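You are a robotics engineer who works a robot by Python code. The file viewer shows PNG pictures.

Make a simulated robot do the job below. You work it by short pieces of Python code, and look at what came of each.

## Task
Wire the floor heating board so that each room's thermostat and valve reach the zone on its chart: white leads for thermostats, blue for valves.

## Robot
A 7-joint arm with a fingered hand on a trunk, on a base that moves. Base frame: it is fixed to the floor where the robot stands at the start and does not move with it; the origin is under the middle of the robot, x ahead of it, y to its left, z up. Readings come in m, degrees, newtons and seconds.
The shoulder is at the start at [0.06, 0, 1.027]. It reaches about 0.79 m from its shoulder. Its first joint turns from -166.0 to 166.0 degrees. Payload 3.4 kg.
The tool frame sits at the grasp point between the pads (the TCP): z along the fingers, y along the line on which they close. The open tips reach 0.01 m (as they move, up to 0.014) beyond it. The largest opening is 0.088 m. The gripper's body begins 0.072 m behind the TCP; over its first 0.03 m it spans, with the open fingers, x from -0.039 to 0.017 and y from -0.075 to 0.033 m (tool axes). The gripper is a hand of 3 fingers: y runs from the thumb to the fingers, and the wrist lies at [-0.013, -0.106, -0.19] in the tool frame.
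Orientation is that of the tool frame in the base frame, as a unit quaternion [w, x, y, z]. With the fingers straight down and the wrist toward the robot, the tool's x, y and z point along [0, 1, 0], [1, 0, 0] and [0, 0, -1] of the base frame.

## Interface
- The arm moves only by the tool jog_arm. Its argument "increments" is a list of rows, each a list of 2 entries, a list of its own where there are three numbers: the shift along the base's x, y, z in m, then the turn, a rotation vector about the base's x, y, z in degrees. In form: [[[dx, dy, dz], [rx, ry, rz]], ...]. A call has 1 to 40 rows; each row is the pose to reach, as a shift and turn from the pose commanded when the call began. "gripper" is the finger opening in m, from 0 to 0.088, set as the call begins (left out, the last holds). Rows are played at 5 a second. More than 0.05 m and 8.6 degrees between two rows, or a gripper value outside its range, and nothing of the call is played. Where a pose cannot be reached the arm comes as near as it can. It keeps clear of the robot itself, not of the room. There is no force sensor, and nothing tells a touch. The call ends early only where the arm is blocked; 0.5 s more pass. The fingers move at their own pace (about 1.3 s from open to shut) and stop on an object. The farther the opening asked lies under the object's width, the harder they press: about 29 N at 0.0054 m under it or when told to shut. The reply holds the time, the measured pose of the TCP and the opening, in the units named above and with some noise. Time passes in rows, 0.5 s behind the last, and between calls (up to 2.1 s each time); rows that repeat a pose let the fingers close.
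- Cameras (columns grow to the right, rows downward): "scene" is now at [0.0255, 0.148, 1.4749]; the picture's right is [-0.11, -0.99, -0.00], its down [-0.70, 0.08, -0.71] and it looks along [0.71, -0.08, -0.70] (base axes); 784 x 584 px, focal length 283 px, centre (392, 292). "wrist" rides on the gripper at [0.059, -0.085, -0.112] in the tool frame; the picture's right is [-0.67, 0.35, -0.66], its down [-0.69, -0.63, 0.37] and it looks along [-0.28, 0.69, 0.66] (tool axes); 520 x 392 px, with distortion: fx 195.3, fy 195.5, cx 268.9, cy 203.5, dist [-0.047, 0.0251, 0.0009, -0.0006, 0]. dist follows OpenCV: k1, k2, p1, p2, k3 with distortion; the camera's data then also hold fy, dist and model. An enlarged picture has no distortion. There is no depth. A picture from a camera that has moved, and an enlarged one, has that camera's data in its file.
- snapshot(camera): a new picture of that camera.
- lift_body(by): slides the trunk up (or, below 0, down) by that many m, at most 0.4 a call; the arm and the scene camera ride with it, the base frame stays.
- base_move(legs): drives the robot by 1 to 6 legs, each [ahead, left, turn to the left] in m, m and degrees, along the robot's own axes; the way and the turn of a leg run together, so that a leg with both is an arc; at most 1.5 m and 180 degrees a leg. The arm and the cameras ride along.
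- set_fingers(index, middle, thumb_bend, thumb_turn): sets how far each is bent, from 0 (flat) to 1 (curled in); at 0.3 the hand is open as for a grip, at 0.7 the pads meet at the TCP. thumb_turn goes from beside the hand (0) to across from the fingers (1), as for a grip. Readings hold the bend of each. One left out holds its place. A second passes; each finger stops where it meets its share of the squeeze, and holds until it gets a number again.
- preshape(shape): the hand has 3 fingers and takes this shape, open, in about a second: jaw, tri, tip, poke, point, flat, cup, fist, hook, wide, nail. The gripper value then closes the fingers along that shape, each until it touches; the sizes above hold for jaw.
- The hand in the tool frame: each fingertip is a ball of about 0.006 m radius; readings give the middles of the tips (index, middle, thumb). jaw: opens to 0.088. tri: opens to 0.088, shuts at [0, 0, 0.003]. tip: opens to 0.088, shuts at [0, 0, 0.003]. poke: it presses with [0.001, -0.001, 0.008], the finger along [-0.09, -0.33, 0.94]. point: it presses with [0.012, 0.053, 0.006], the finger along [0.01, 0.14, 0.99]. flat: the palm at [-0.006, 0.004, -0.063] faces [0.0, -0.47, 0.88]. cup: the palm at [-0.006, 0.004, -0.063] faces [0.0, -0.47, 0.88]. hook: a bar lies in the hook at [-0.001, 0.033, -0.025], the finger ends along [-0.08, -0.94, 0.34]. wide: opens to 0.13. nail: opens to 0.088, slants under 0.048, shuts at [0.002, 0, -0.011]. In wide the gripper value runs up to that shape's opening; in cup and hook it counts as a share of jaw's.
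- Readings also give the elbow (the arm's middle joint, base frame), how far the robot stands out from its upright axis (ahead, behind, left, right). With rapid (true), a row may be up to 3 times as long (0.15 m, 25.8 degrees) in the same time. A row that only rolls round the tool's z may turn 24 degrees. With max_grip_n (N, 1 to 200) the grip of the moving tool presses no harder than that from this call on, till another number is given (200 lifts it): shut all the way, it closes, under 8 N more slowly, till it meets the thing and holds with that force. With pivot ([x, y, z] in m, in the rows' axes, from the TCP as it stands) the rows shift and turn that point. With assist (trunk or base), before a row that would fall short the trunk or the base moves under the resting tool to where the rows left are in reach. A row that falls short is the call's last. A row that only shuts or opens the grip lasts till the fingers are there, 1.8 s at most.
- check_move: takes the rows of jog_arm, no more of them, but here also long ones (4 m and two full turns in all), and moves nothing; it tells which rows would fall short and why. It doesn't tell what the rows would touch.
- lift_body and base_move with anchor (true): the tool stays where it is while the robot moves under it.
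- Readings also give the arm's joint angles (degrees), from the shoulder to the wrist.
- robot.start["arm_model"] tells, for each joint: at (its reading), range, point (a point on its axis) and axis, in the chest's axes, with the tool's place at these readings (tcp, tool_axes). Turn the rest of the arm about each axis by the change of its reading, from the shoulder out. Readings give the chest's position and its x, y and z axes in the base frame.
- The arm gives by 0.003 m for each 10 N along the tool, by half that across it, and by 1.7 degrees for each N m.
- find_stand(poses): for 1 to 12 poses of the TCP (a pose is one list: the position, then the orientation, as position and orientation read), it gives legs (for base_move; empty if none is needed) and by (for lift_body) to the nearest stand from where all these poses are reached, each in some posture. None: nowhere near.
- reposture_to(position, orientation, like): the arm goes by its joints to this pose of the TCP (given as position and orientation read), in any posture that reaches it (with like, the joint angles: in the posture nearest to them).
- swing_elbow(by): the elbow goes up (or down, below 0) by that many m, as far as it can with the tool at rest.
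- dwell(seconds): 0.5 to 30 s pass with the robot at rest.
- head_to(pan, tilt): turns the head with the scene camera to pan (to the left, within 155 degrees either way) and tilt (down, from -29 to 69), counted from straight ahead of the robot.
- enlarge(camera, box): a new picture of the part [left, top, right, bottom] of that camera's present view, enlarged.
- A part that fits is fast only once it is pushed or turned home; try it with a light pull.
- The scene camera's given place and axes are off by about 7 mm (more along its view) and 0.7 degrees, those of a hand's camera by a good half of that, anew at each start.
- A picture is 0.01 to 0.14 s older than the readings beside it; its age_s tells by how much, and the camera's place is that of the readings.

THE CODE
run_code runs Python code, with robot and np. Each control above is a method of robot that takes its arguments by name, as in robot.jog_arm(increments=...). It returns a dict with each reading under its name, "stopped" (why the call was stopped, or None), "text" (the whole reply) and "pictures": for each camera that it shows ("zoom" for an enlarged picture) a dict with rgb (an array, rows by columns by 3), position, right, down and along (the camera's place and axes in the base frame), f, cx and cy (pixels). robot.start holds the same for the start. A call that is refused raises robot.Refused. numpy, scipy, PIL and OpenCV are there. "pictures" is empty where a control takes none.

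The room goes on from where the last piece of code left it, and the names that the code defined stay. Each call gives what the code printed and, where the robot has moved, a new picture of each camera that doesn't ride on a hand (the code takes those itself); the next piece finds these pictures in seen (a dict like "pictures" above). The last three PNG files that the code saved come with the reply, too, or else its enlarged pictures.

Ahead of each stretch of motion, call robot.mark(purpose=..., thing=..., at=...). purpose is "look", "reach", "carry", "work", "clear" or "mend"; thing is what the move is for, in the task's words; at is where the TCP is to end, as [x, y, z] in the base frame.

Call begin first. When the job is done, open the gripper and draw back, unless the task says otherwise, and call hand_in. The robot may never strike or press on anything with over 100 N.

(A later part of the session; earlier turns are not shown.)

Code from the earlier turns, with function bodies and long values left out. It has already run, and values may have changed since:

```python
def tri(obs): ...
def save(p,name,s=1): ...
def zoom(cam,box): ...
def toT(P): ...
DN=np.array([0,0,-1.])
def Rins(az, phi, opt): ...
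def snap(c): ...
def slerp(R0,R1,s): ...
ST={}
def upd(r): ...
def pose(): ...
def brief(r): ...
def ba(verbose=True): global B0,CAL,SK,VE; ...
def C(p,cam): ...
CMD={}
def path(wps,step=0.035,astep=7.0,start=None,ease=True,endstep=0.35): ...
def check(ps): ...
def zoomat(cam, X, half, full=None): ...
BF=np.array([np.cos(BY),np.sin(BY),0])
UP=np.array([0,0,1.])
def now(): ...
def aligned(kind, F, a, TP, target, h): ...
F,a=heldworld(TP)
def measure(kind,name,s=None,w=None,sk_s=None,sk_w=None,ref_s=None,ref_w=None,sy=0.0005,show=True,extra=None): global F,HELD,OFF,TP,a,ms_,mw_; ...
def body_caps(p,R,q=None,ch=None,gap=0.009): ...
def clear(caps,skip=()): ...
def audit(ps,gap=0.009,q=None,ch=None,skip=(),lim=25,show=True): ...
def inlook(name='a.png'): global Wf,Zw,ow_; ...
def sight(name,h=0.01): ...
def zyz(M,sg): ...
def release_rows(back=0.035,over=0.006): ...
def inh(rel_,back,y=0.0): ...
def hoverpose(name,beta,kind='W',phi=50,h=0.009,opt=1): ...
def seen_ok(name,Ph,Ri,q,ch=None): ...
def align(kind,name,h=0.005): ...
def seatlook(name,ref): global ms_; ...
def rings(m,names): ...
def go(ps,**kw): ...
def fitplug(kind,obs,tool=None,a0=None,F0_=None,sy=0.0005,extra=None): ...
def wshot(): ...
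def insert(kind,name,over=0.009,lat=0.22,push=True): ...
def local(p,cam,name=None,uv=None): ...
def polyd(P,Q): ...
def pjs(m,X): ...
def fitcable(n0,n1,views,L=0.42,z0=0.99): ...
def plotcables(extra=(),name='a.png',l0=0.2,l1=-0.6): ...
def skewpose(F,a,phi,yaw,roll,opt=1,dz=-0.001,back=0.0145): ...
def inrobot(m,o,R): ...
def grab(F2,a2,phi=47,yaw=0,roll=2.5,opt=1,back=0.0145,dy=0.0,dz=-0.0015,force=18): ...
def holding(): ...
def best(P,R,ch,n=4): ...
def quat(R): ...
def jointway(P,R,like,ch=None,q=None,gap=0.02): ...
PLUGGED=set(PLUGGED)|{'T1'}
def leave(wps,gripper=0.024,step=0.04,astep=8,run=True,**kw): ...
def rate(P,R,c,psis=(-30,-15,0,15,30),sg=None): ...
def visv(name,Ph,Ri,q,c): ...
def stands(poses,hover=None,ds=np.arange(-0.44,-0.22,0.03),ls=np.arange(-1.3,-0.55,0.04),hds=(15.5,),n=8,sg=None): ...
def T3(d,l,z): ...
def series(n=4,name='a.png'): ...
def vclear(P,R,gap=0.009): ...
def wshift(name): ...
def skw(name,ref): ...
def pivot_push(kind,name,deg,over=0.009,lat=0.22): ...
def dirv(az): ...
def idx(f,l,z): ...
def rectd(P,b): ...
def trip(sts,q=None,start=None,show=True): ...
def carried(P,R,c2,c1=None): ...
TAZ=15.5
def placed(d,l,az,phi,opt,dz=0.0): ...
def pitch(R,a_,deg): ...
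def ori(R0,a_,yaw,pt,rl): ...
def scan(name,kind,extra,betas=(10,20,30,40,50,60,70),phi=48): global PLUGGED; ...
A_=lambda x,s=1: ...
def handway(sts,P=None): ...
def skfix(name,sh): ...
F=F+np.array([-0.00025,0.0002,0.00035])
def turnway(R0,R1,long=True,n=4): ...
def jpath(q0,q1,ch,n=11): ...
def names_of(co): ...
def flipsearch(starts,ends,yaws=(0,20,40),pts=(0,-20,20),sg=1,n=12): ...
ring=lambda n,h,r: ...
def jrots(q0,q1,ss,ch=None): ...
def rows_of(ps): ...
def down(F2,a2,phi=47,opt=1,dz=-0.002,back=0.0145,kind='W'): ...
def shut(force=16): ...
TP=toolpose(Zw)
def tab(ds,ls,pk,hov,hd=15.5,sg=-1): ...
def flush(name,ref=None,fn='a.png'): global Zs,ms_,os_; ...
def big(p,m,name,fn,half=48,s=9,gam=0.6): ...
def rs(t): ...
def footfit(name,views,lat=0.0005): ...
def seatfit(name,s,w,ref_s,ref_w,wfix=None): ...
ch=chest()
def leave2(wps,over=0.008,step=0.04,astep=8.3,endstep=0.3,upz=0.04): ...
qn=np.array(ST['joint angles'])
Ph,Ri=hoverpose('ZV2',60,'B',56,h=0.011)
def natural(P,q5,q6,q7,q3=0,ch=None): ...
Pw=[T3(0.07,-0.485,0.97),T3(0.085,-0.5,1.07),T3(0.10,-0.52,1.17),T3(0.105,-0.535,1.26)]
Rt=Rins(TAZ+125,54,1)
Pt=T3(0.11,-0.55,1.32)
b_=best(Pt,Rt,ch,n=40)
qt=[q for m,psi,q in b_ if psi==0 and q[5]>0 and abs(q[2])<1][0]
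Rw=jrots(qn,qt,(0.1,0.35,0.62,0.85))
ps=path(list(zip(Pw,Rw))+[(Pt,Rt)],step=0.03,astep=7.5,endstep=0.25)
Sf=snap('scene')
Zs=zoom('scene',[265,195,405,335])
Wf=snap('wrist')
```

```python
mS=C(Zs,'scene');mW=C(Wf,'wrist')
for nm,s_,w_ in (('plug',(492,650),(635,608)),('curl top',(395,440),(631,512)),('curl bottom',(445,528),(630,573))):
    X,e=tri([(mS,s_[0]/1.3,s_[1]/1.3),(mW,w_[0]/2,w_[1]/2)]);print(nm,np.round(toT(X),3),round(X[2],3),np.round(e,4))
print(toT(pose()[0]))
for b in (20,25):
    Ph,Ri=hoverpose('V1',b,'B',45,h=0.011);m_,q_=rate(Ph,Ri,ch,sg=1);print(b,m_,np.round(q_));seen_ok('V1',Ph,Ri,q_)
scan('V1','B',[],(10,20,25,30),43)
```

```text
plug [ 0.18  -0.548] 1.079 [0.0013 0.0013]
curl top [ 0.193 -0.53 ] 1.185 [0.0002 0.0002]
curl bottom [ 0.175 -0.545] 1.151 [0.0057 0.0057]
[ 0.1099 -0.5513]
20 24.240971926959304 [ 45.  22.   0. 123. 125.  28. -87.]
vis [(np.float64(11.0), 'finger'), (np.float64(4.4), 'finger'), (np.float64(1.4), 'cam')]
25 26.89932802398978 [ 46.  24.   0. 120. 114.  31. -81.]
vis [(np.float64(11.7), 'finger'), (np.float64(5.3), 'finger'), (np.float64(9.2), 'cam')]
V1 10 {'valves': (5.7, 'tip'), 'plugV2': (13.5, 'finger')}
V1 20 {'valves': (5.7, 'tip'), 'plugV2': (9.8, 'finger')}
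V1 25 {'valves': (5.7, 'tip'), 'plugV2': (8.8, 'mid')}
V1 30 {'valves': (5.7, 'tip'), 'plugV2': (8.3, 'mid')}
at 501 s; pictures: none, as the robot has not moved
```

```python
def Rdown(dn,yaz):
    # tool orientation with gravity along dn (tool axes) and tool y heading at table azimuth yaz
    dn=np.array(dn,float);dn/=np.linalg.norm(dn);e=np.array([0,1.,0]);e=e-dn*(e@dn);e/=np.linalg.norm(e)
    w=dirv(TAZ+yaz);return np.c_[DN,w,np.cross(DN,w)]@np.c_[dn,e,np.cross(dn,e)].T
Ph,Ri=hoverpose('V1',25,'B',48,h=0.011)
for y1,y2 in ((20,-15),(30,0),(10,-30)):
    wps=[(T3(0.11,-0.66,1.29),Rdown((0,0.08,1),y1)),(T3(0.09,-0.83,1.245),Rdown((-0.15,-0.35,0.92),y2)),(T3(0.08,-0.97,1.19),Rins(TAZ+55,42,1))]
    ps=path(wps,step=0.028,astep=6,endstep=0.25)
    p2=path([(T3(0.13,-0.96,1.08),Rins(TAZ+45,46,1)),(Ph+UP*0.05-BF*0.01,Ri),(Ph,Ri)],start=ps[-1])
    Q=audit(ps+p2,skip=('V1',));print(np.round(Q[::4]));print(check(ps+p2))
```

```text
rows 35 end q [ 10.  32. -42. 120. 120.  50. -70.] err 0.0000 margin 21 max dq 11 min|q6| 43 {'plugV2': (12.5, 'mid', 34)}
[[  5.  -6.  -5.  91.  59.  93. -22.]
 [  3. -11.  -5.  87.  39.  88. -22.]
 [  3. -18.  -2.  91.  18.  80. -24.]
 [  9. -31.  -9. 108.  15.  63. -25.]
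 [ 14. -39. -22. 123.  19.  43. -29.]
 [  5. -22. -49. 112.  34.  54. -34.]
 [  6.  10. -72. 100.  64.  79. -42.]
 [  9.  15. -61. 117.  81.  63. -53.]
 [  6.  26. -46. 121. 112.  47. -63.]]
every row is in reach
fingertips at the last pose, as now bent (base frame): [[0.692, -0.311, 0.973], [0.656, -0.338, 1.003], [0.676, -0.299, 0.974]]
rows 36 end q [ 12.  31. -39. 120. 119.  49. -70.] err 0.0000 margin 21 max dq 9 min|q6| 46 {'plugV2': (12.5, 'mid', 35)}
[[  5.  -5.  -5.  90.  59.  94. -22.]
 [  3.  -9.  -5.  85.  41.  90. -26.]
 [  2. -16.  -5.  89.  22.  83. -34.]
 [  6. -28. -16. 106.  23.  67. -41.]
 [  8. -32. -33. 117.  32.  54. -51.]
 [  6. -17. -52. 109.  42.  62. -46.]
 [  9.   6. -66. 101.  61.  76. -43.]
 [ 13.  11. -60. 113.  72.  66. -50.]
 [  9.  20. -46. 121. 102.  47. -59.]]
every row is in reach
fingertips at the last pose, as now bent (base frame): [[0.692, -0.311, 0.973], [0.656, -0.338, 1.003], [0.676, -0.299, 0.974]]
rows 36 end q [ -72.  -57. -109.  120.   35.   -8.  -35.] err 0.0000 margin 21 max dq 21 min|q6| 2 {'plugV2': (12.5, 'mid', 35)}
[[   5.   -6.   -5.   91.   59.   93.  -21.]
 [   4.  -12.   -4.   88.   38.   87.  -17.]
 [   4.  -19.   -0.   91.   16.   79.  -14.]
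 [  10.  -31.   -1.  106.    7.   64.   -9.]
 [  19.  -41.   -8.  122.    5.   45.   -6.]
 [  11.  -32.  -33.  119.   17.   43.  -15.]
 [ -26.  -10.  -91.  103.   45.   64.  -33.]
 [ -41.  -24.  -98.  113.   38.   43.  -31.]
 [ -64.  -39. -105.  121.   41.    6.  -30.]]
every row is in reach
fingertips at the last pose, as now bent (base frame): [[0.692, -0.311, 0.973], [0.656, -0.338, 1.003], [0.676, -0.299, 0.974]]
at 504 s; pictures: scene
```

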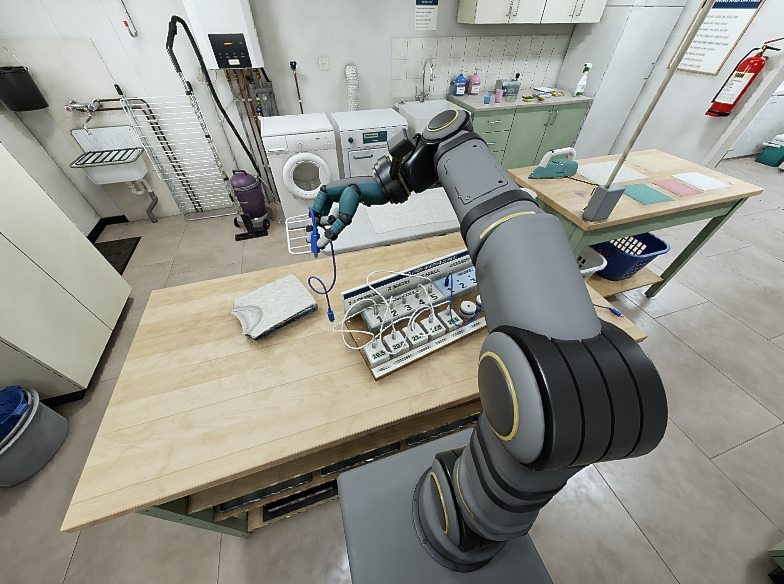

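```python
wps=[(T3(0.12,-0.66,1.29),Rdown((0,0.08,1),32)),(T3(0.105,-0.83,1.25),Rdown((-0.15,-0.35,0.92),8)),(T3(0.085,-0.97,1.21),Rins(TAZ+58,42,1))]
ps=path(wps,step=0.026,astep=5.5,endstep=0.22);Q=audit(ps)
robot.mark(purpose='carry',thing='blue lead to the BATH valve',at=[float(x) for x in Ph])
go(ps);print(holding());inlook('c.png');Sf=snap('scene');Zs=zoomat('scene',CMD['p']-UP*0.12,0.25,Sf);save(Zs,'a.png',1.3);save(Wf,'b.png',2)
```

```text
rows 28 end q [ 17.  10. -60.  95.  63.  82. -40.] err 0.0000 margin 21 max dq 5 min|q6| 62 {}
t 510.5 rows 28 stop None pos [ 0.5645 -0.3778  1.211 ] err mm [ 1.4 -1.   1. ] deg 0.3 gap 0.0053 q [23.0, 8.3, -52.0, 94.4, 60.8, 80.7, -39.0]
tips apart 0.0199 [-0.0004  0.0096  0.0041] [-0.0001 -0.0103  0.0033]
True
at 512 s; pictures: scene, c.png, a.png, b.png
```

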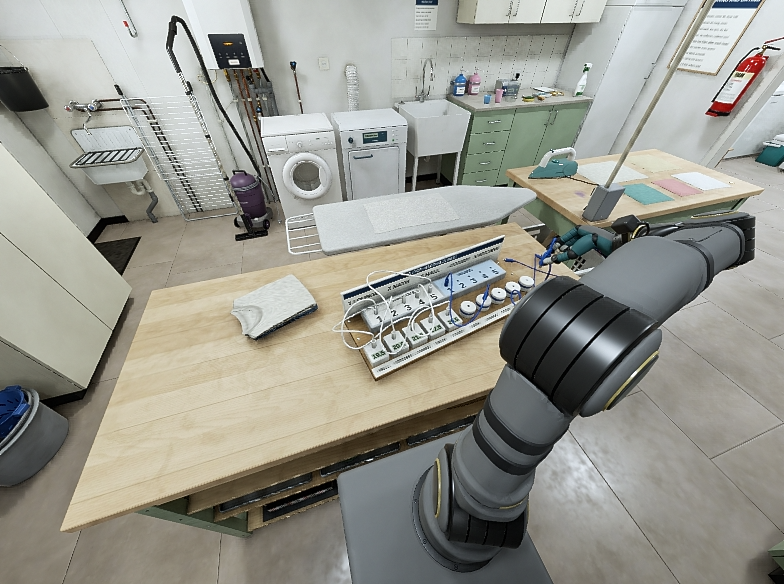

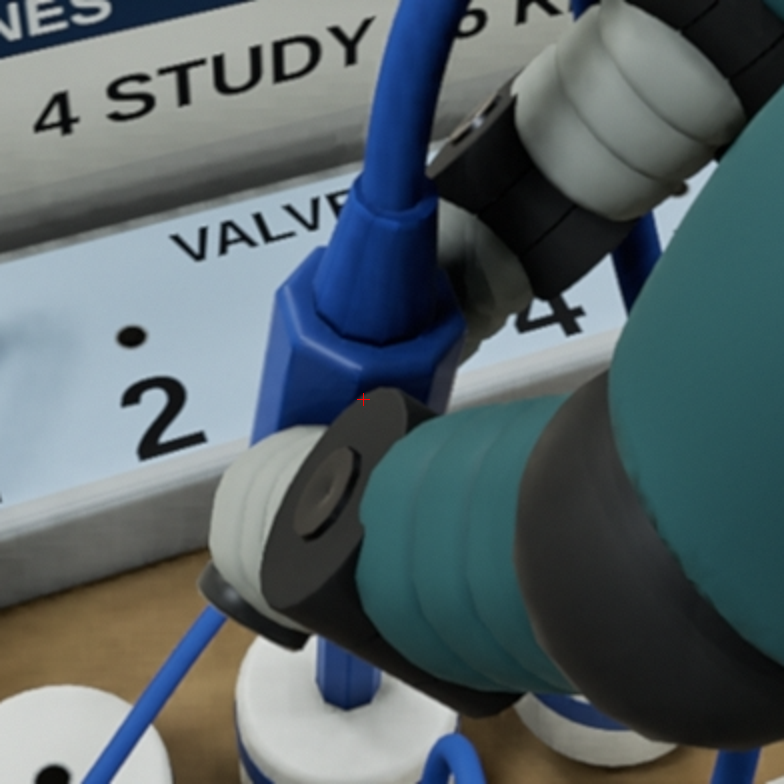

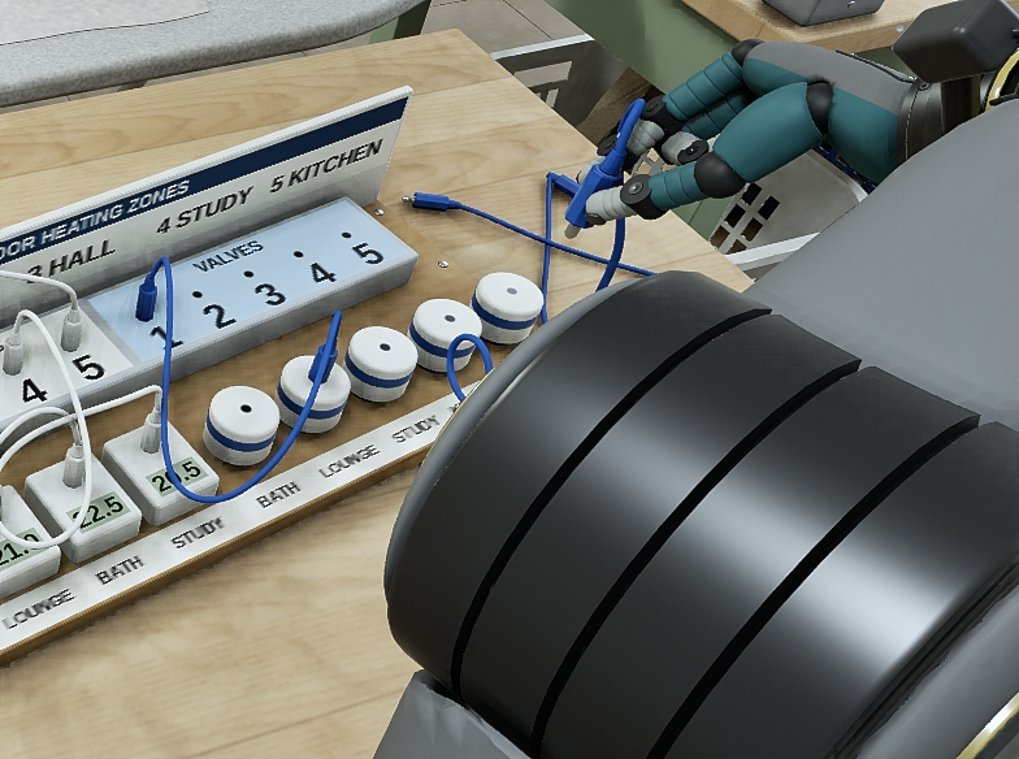

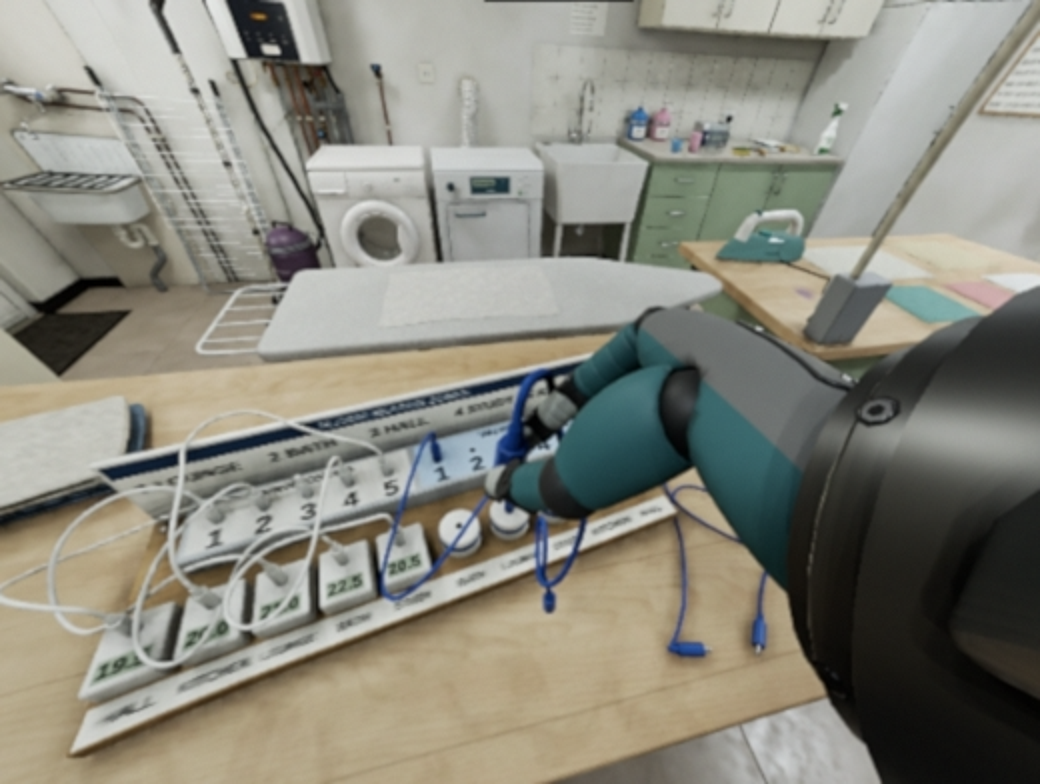

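```python
inh((396,193),(376,308),y=-0.0003)
qn=np.array(ST['joint angles']);R0=CMD['R'].copy()
for b in (25,35):
    Ph,Ri=hoverpose('V1',b,'B',31,h=0.012)
    wps=[(T3(0.062,-0.985,1.165),R0),(T3(0.125,-0.958,1.12),slerp(R0,Ri,0.4)),(T3(0.19,-0.935,1.06),slerp(R0,Ri,0.85)),(Ph+UP*0.025-BF*0.003,Ri),(Ph,Ri)]
    ps=path(wps,step=0.024,astep=6,endstep=0.25);Q=audit(ps,skip=('V1',));seen_ok('V1',Ph,Ri,Q[-1]);print([(round(m),psi,np.round(q)) for m,psi,q in best(Ph,Ri,ch,n=2)])
scan('V1','B',[],(20,30,40,50),31)
```

```text
len 0.0113 phi 35.4 off 0.0001 behind back 0.0103
rows 16 end q [ 14.  22. -29. 118. 103.  23. -66.] err 0.0000 margin 29 max dq 8 min|q6| 23 {'plugV2': (16.6, 'mid', 15)}
vis [(np.float64(-9.2), 'elbow'), (np.float64(-11.0), 'elbow'), (np.float64(-18.4), 'elbow')]
[(29, np.int64(-90), array([-25.,  88., -94., 118., 132.,  79., -31.])), (29, np.int64(-80), array([-26.,  79., -90., 118., 127.,  73., -37.]))]
rows 16 end q [ 18.  26. -29. 114.  94.  33. -65.] err 0.0000 margin 33 max dq 7 min|q6| 33 {'plugV2': (14.0, 'mid', 15)}
vis [(np.float64(-3.5), 'elbow'), (np.float64(-5.5), 'elbow'), (np.float64(-13.8), 'elbow')]
[(33, np.int64(-80), array([-20.,  79., -89., 114., 128.,  82., -45.])), (33, np.int64(-80), array([-20.,  79., -89., 114., -52., -82., 135.]))]
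V1 20 {'valves': (5.6, 'tip'), 'plugV2': (12.1, 'mid')}
V1 30 {'valves': (5.6, 'tip'), 'plugV2': (8.7, 'mid')}
V1 40 {'valves': (5.6, 'tip'), 'plugV2': (4.9, 'mid')}
V1 50 {'valves': (5.6, 'tip'), 'plugV2': (3.6, 'mid')}
at 512 s; pictures: none, as the robot has not moved
```

```python
Ph,Ri=hoverpose('V1',28,'B',32,h=0.012);P1=T3(0.062,-0.985,1.17)
for psi in (0,10,20):
    m_,q1=rate(P1,R0,ch,psis=(psi,),sg=1)
    if q1 is None: print(psi,'none');continue
    J=jpath(qn,q1,ch,5);print(psi,np.round(q1),[(*np.round(toT(p),3).tolist(),round(float(p[2]),3)) for p,_,_ in J])
    wps=[(T3(0.125,-0.958,1.12),slerp(R0,Ri,0.4)),(T3(0.19,-0.935,1.06),slerp(R0,Ri,0.85)),(Ph+UP*0.025-BF*0.003,Ri),(Ph,Ri)]
    ps=path(wps,step=0.024,astep=6,endstep=0.25,start=(P1,R0));Q=audit(ps,q=q1,skip=('V1',));seen_ok('V1',Ph,Ri,Q[-1])
```

```text
0 [ 75.   8.   0.  99.  56.  76. -44.] [(0.087, -0.969, 1.211), (0.081, -0.975, 1.197), (0.075, -0.979, 1.186), (0.068, -0.983, 1.177), (0.062, -0.985, 1.17)]
rows 13 end q [ 60.  22.  20. 117.  95.  13. -72.] err 0.0000 margin 30 max dq 9 min|q6| 13 {'plugV2': (15.4, 'mid', 12)}
vis [(np.float64(13.2), 'tip'), (np.float64(6.4), 'tip'), (np.float64(4.8), 'finger')]
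10 [119.  12.  49.  99.  47.  70. -40.] [(0.087, -0.969, 1.211), (0.082, -0.977, 1.183), (0.076, -0.982, 1.166), (0.069, -0.984, 1.162), (0.062, -0.985, 1.17)]
rows 13 end q [ 88.  31.  52. 117.  58.   0. -45.] err 0.0000 margin 30 max dq 7 min|q6| 0 {'plugV2': (15.4, 'mid', 12)}
vis [(np.float64(13.2), 'tip'), (np.float64(6.4), 'tip'), (np.float64(4.8), 'finger')]
20 [135.  19.  70.  99.  38.  65. -34.] [(0.087, -0.969, 1.211), (0.085, -0.977, 1.164), (0.079, -0.981, 1.136), (0.072, -0.983, 1.139), (0.062, -0.985, 1.17)]
rows 13 end q [ 88.  31.  52. 117.  49.   0. -36.] err 0.0000 margin 30 max dq 8 min|q6| 0 {'plugV2': (15.4, 'mid', 12)}
vis [(np.float64(13.2), 'tip'), (np.float64(6.4), 'tip'), (np.float64(4.8), 'finger')]
at 512 s; pictures: none, as the robot has not moved
```

```python
Ph,Ri=hoverpose('V1',33,'B',33,h=0.012);m_,q1=rate(P1,R0,ch,psis=(-2,),sg=1)
r=upd(robot.reposture_to(position=[float(x) for x in P1],orientation=[float(x) for x in quat(R0)],like=[float(x) for x in q1]));brief(r);now();assert holding()
wps=[(T3(0.125,-0.958,1.12),slerp(R0,Ri,0.4)),(T3(0.19,-0.935,1.06),slerp(R0,Ri,0.85)),(Ph+UP*0.025-BF*0.003,Ri),(Ph,Ri)]
ps=path(wps,step=0.024,astep=6,endstep=0.25);Q=audit(ps,skip=('V1',));go(ps);print(holding());sight('V1')
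```

```text
t 515.6 stop None pos [0.5451, -0.3986, 1.1699] gap 0.0053 q [56.3, 8.5, -20.2, 99.0, 58.5, 77.5, -46.0] chest [0.1525, -0.1903, 1.1089] hd 15.6
tips apart 0.0199 [-0.0004  0.0096  0.0041] [-0.0001 -0.0103  0.0033]
rows 13 end q [ 43.  23.  -1. 115.  91.  25. -68.] err 0.0000 margin 32 max dq 6 min|q6| 25 {'plugV2': (13.7, 'mid', 12)}
t 519.3 rows 13 stop None pos [ 0.6825 -0.3045  0.9766] err mm [-0.5  1.5  0.6] deg 0.3 gap 0.0053 q [47.6, 22.5, 4.2, 115.1, 89.6, 22.6, -66.9]
tips apart 0.0191 [0.0014 0.0084 0.0046] [-0.0005 -0.0107  0.0028]
True
at 521 s; pictures: scene, a.png, b.png, c.png
```

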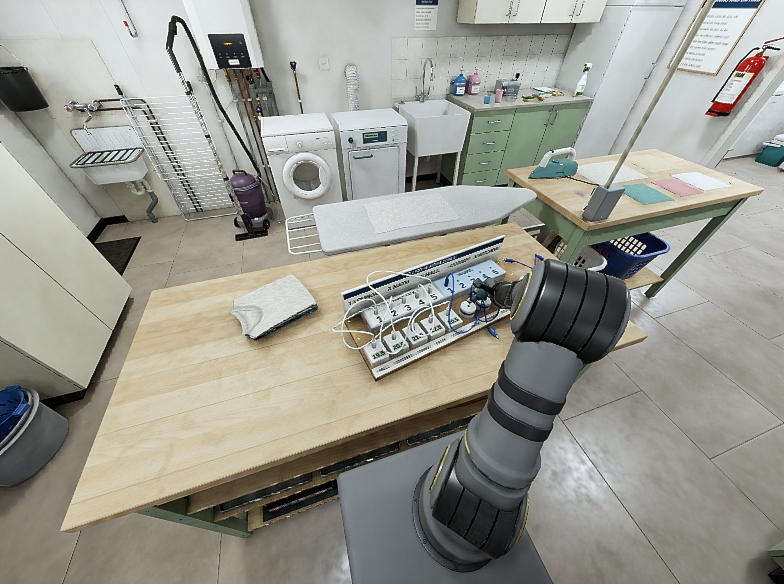

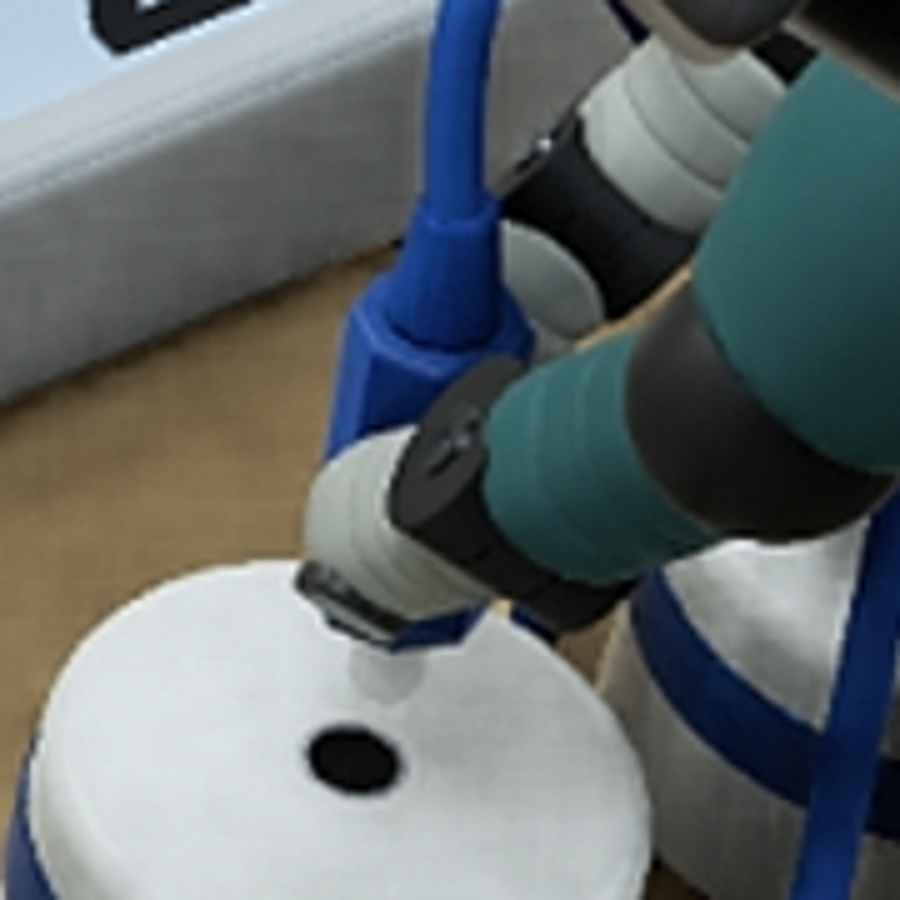

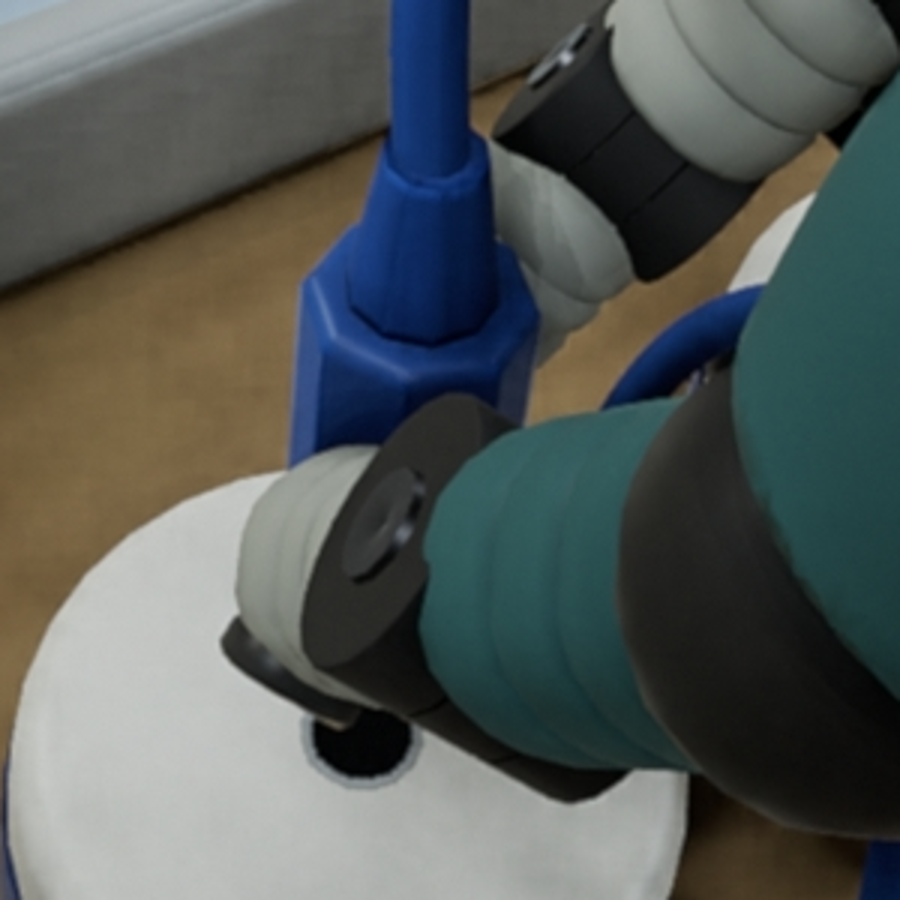

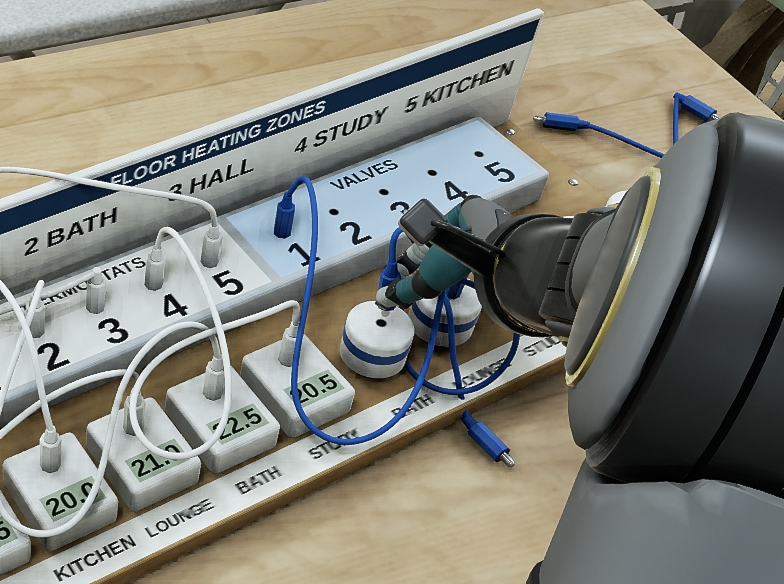

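```python
measure('B','V1',s=dict(tip=(387,675),rel=(455,205),back=(443,313)),w=dict(rel=(434,160),back=(423,288)),sk_w=(362,738),sk_s=(354,760),sy=0.0012)
```

```text
scene socket shift mm [-0.5308 -0.3024]
wrist socket shift mm [-1.0245 -0.3592]
res [ 0.2 -0.4  1.1 -0.7 -0.2  0.7 -0.1 -1.2 -0.8  1.7  1.5  0.2 -0.7] sd mm [0.79 0.37 0.87]
axis in tool [-0.6371 -0.0981  0.7645] phi 40.1 pinch behind face 0.0185 outward 0.0008
pin end - socket mm [-2.888   0.3747  9.0443] axis [-0.1448 -0.0452 -0.9884]
at 521 s; pictures: c.png
```

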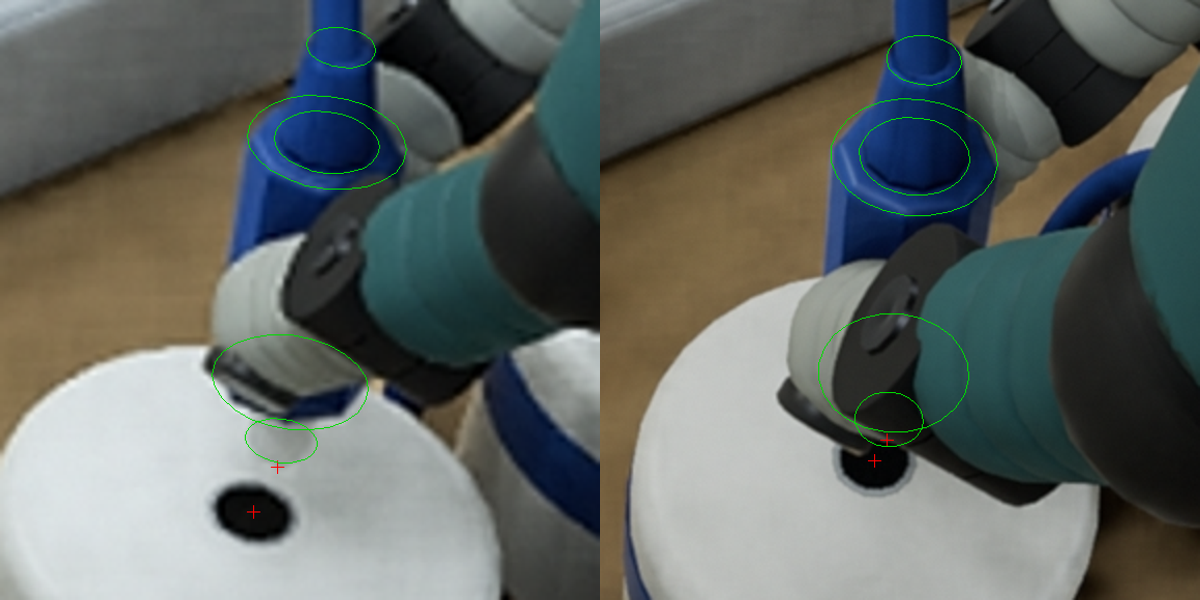

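```python
Pa,Ra=aligned('B',F,a,TP,SK['V1'],0.004);print({k:v for k,v in clear(body_caps(Pa-UP*0.017,Ra),skip=('V1',)).items() if v[0]<20})
align('B','V1',0.0045)
```

```text
{'valves': (9.2, 'tip'), 'plugV2': (9.6, 'mid')}
t 524.5 rows 3 stop None pos [ 0.6822 -0.3055  0.9716] err mm [0.8 2.3 0.3] deg 0.4 gap 0.0052 q [50.9, 24.8, 4.6, 119.0, 111.5, 31.5, -90.0]
at 526 s; pictures: scene, a.png, b.png
```

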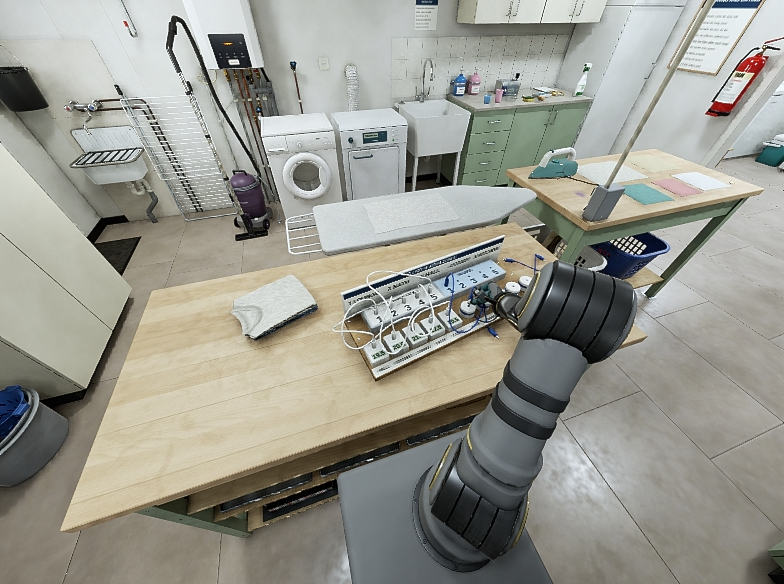

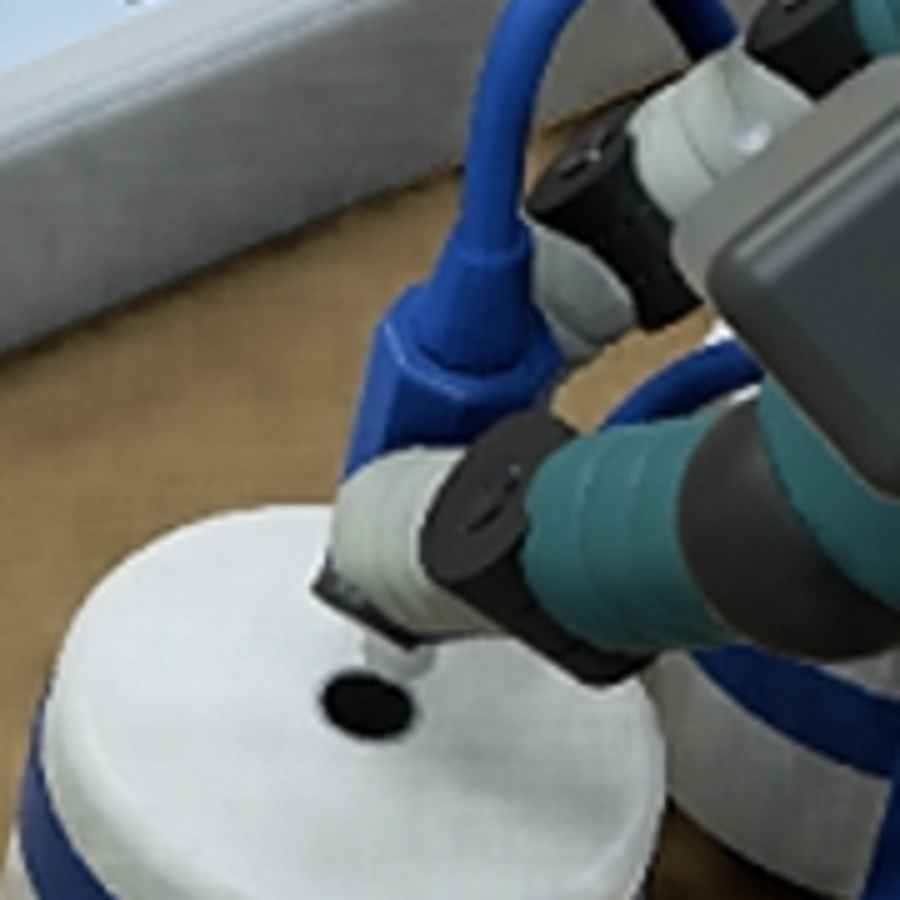

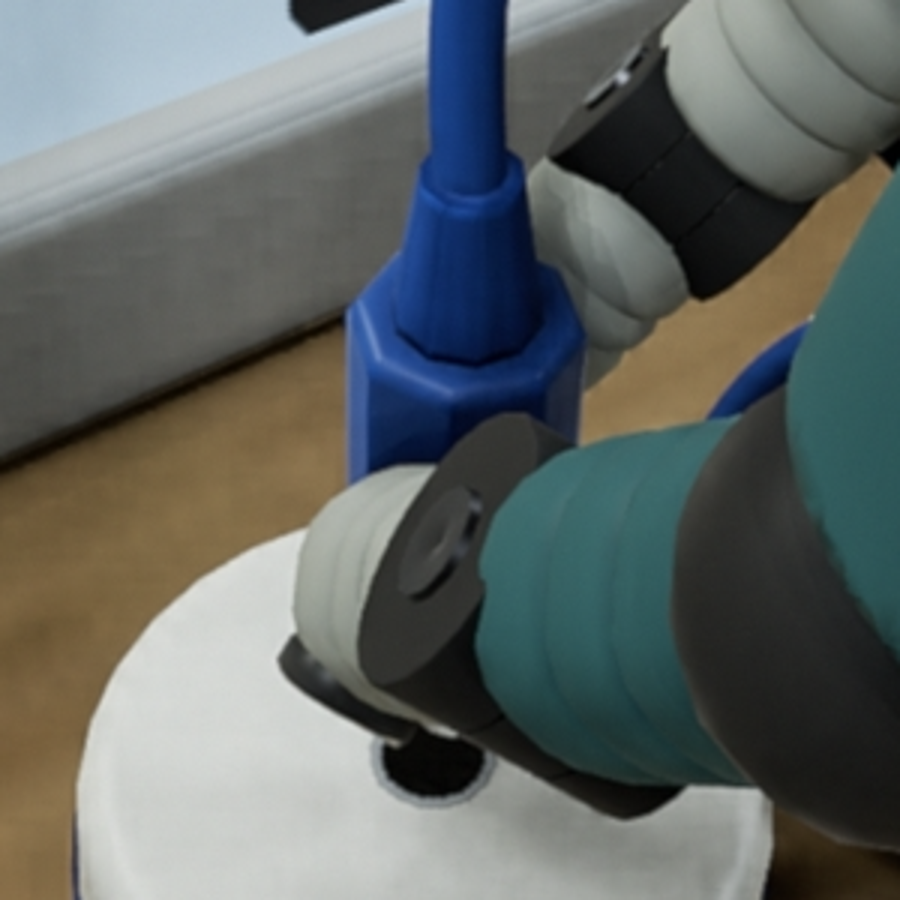

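```python
measure('B','V1',s=dict(tip=(400,646),rel=(493,236),back=(470,338)),w=dict(rel=(472,178),back=(467,308)),sk_w=(434,763),sk_s=(368,706),sy=0.0012)
```

```text
scene socket shift mm [-0.5967 -0.2735]
wrist socket shift mm [0.6476 0.9515]
res [ 0.  -0.3  0.5 -1.3  0.5 -1.7 -0.3 -0.1 -0.4  2.5  0.5  0.1 -0.5] sd mm [0.77 0.35 0.83]
axis in tool [-0.6653 -0.0816  0.7421] phi 42.1 pinch behind face 0.0170 outward 0.0004
pin end - socket mm [-1.7682 -0.3813  5.4819] axis [-0.0099 -0.0407 -0.9991]
at 526 s; pictures: c.png
```

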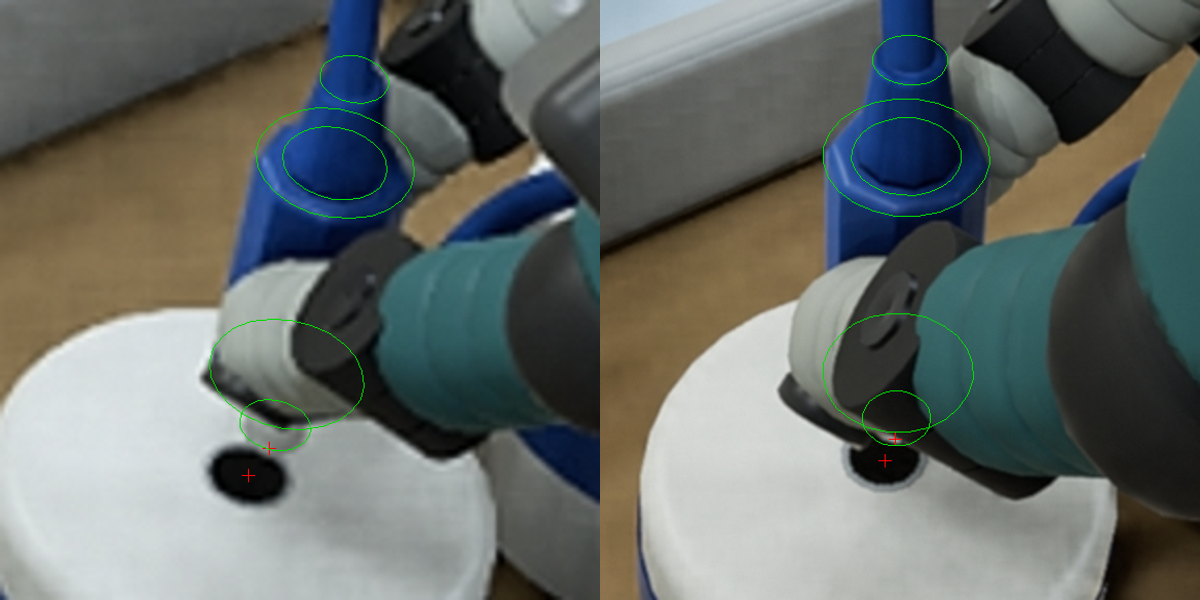

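```python
F=F+np.array([0.0004,-0.0001,-0.0004])
robot.mark(purpose='work',thing='blue plug into the BATH valve socket',at=[float(x) for x in CMD['p']-UP*0.015])
ok=insert('B','V1',lat=0.15)
seatlook('V1','ZV2')
```

```text
t 527.4 rows 5 stop None pos [ 0.6829 -0.3051  0.9638] err mm [0.1 2.2 2.6] deg 0.4 gap 0.0058 q [50.4, 26.3, 4.3, 118.9, 114.1, 32.0, -92.7]
entered: moved [ 0.7  0.4 -7.8] asked [  1.3682   0.4813 -10.0819]
t 528.9 rows 6 stop None pos [ 0.6823 -0.3062  0.9543] err mm [-1.3  0.   6.6] deg 0.4 gap 0.0033 q [50.1, 28.2, 3.9, 118.5, 116.3, 33.0, -95.3]
pushed: moved [-0.6 -1.1 -9.5] asked [  0.8342   1.0614 -13.5   ] [[0.001, 0.0077, 0.004], [-0.0063, -0.0022, -0.0488], [0.0007, -0.0102, 0.0019]]
scene socket shift mm [-0.633  -0.0591]
at 529 s; pictures: scene, b.png, a.png
```

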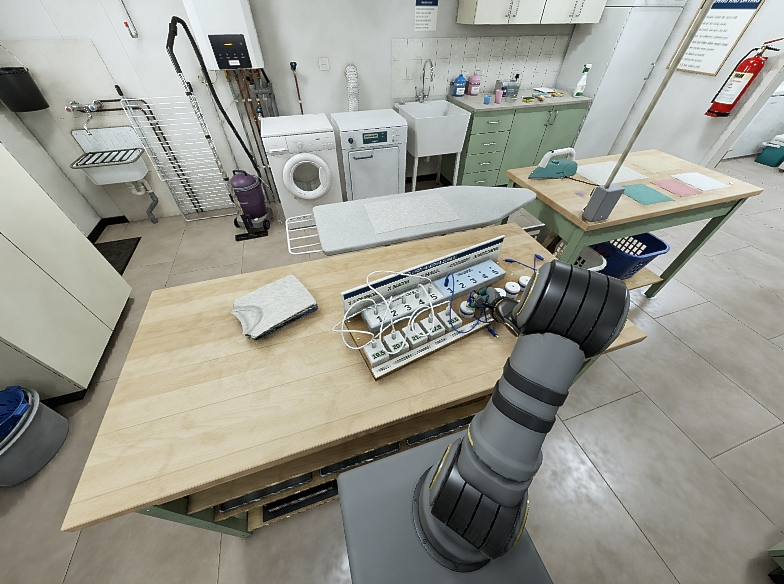

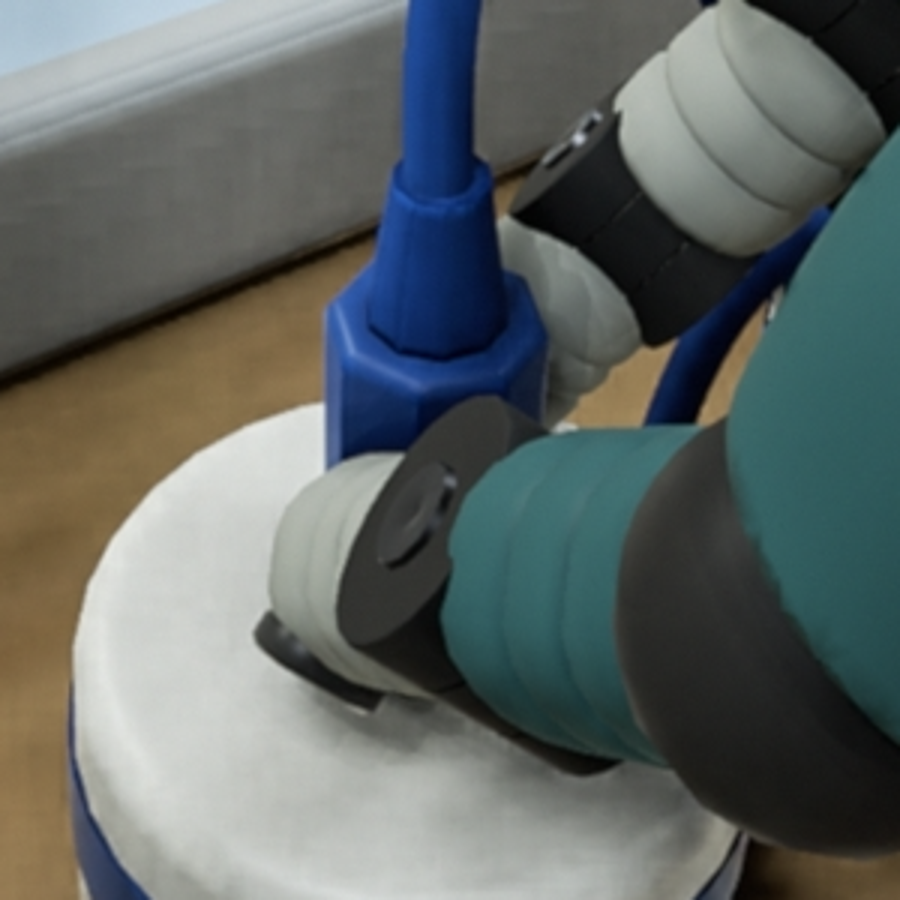

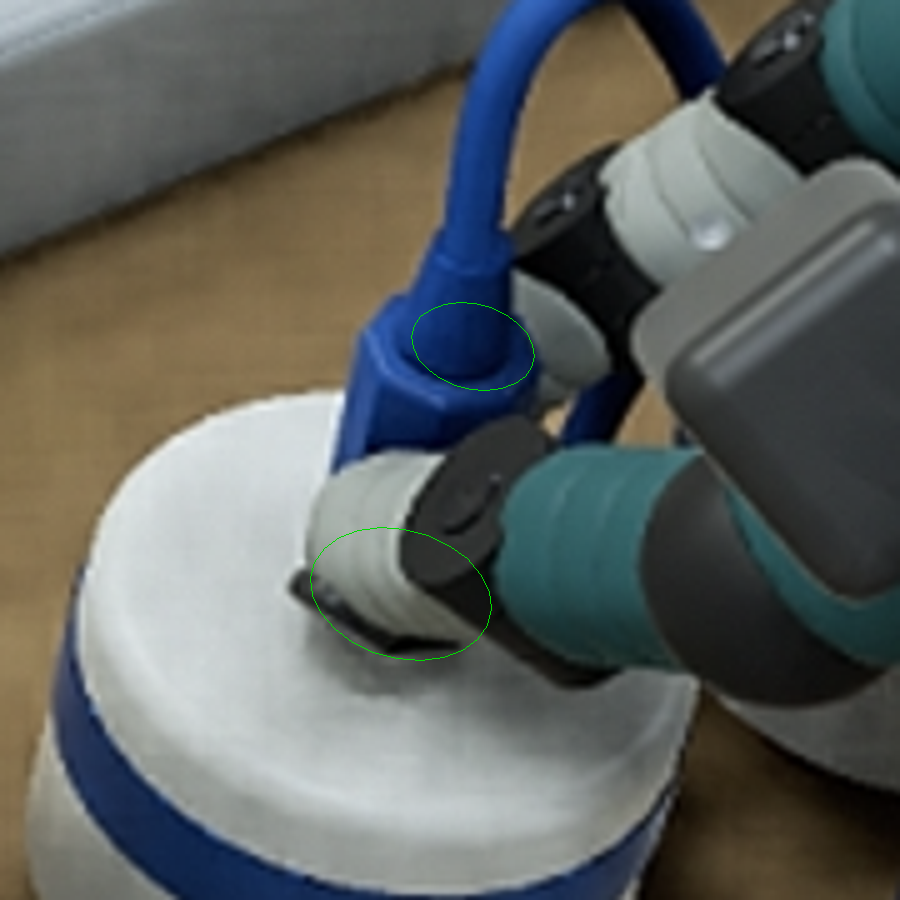

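```python
PLUGGED.add('V1');old=set(PLUGGED)
Sf=snap('scene');Z1=zoomat('scene',T3(0.15,-0.97,0.9),0.09,Sf);save(Z1,'a.png',1.3);Wf=snap('wrist');save(Wf,'b.png',2)
```

```text
at 529 s; pictures: a.png, b.png
```

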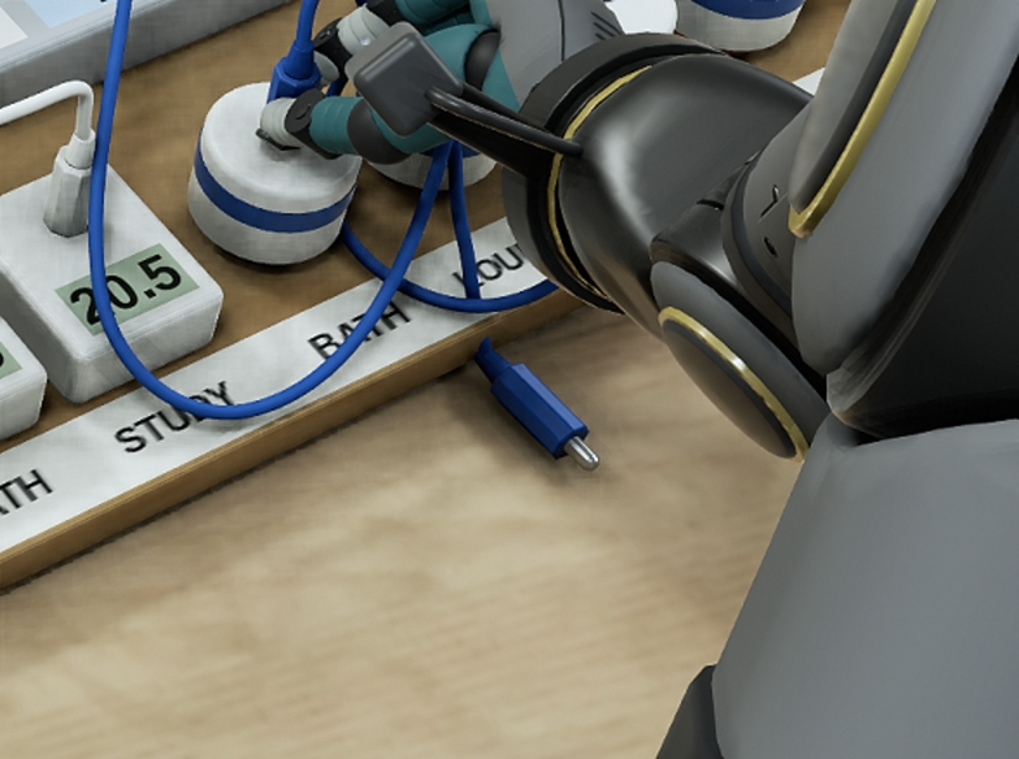

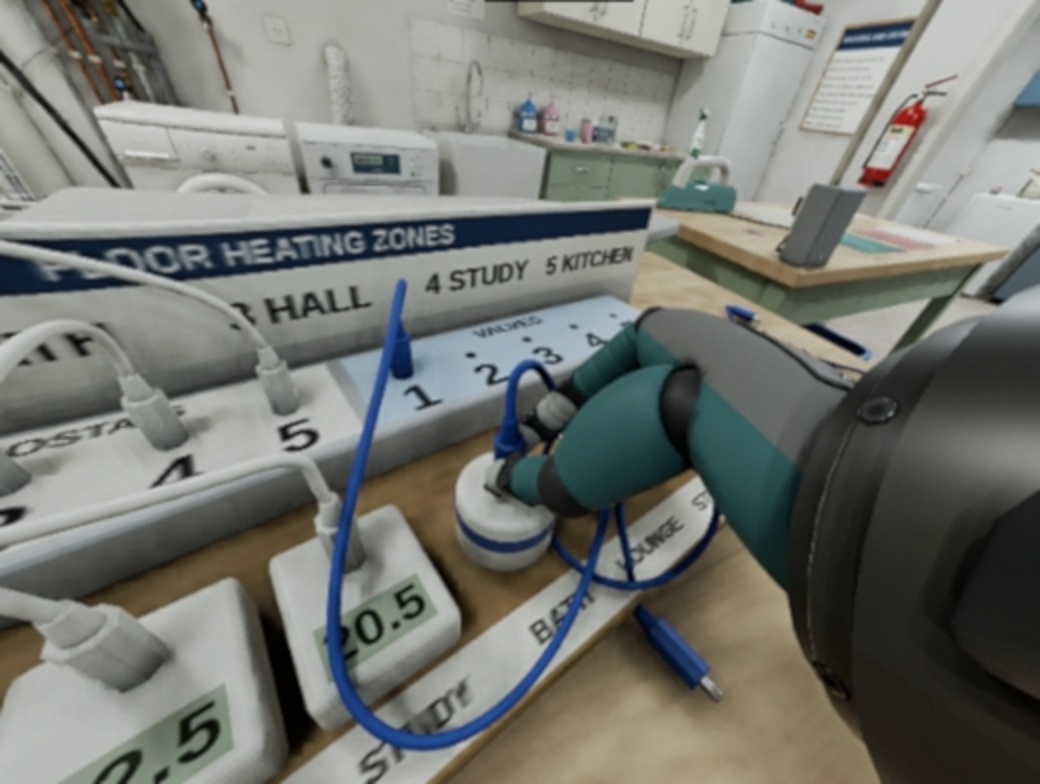

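```python
pre,bk=release_rows(back=0.05,over=0.008)
ps=pre+path([bk,(bk[0]-CMD['R'][:,2]*0.02+UP*0.04,bk[1])],start=pre[-1],step=0.025);audit(ps,gap=0.02,skip=('V1',))
robot.mark(purpose='clear',thing='blue plug in the BATH valve',at=[float(x) for x in ps[-1][0]])
go(ps,gripper=0.02);flush('V1','ZV2','c.png')
Sf=snap('scene');Z1=zoomat('scene',T3(0.19,-0.97,0.93),0.1,Sf);save(Z1,'a.png',1.3);Wf=snap('wrist');Zw=zoomat('wrist',T3(0.19,-0.97,0.93),0.13,Wf);save(Zw,'b.png',2)
```

```text
rows 10 end q [ 55.  13.   1. 118.  87.  36. -66.] err 0.0000 margin 28 max dq 6 min|q6| 33 {'valves': (6.3, 'tip', 0), 'plugV2': (7.6, 'mid', 1)}
t 531.4 rows 10 stop None pos [ 0.6555 -0.3416  1.0491] err mm [ 0.6  1.2 -0.4] deg 0.6 gap 0.021 q [53.8, 13.0, 0.0, 117.6, 86.3, 35.7, -64.5]
scene socket shift mm [-0.6063 -0.0474]
at 531 s; pictures: scene, c.png, a.png, b.png
```

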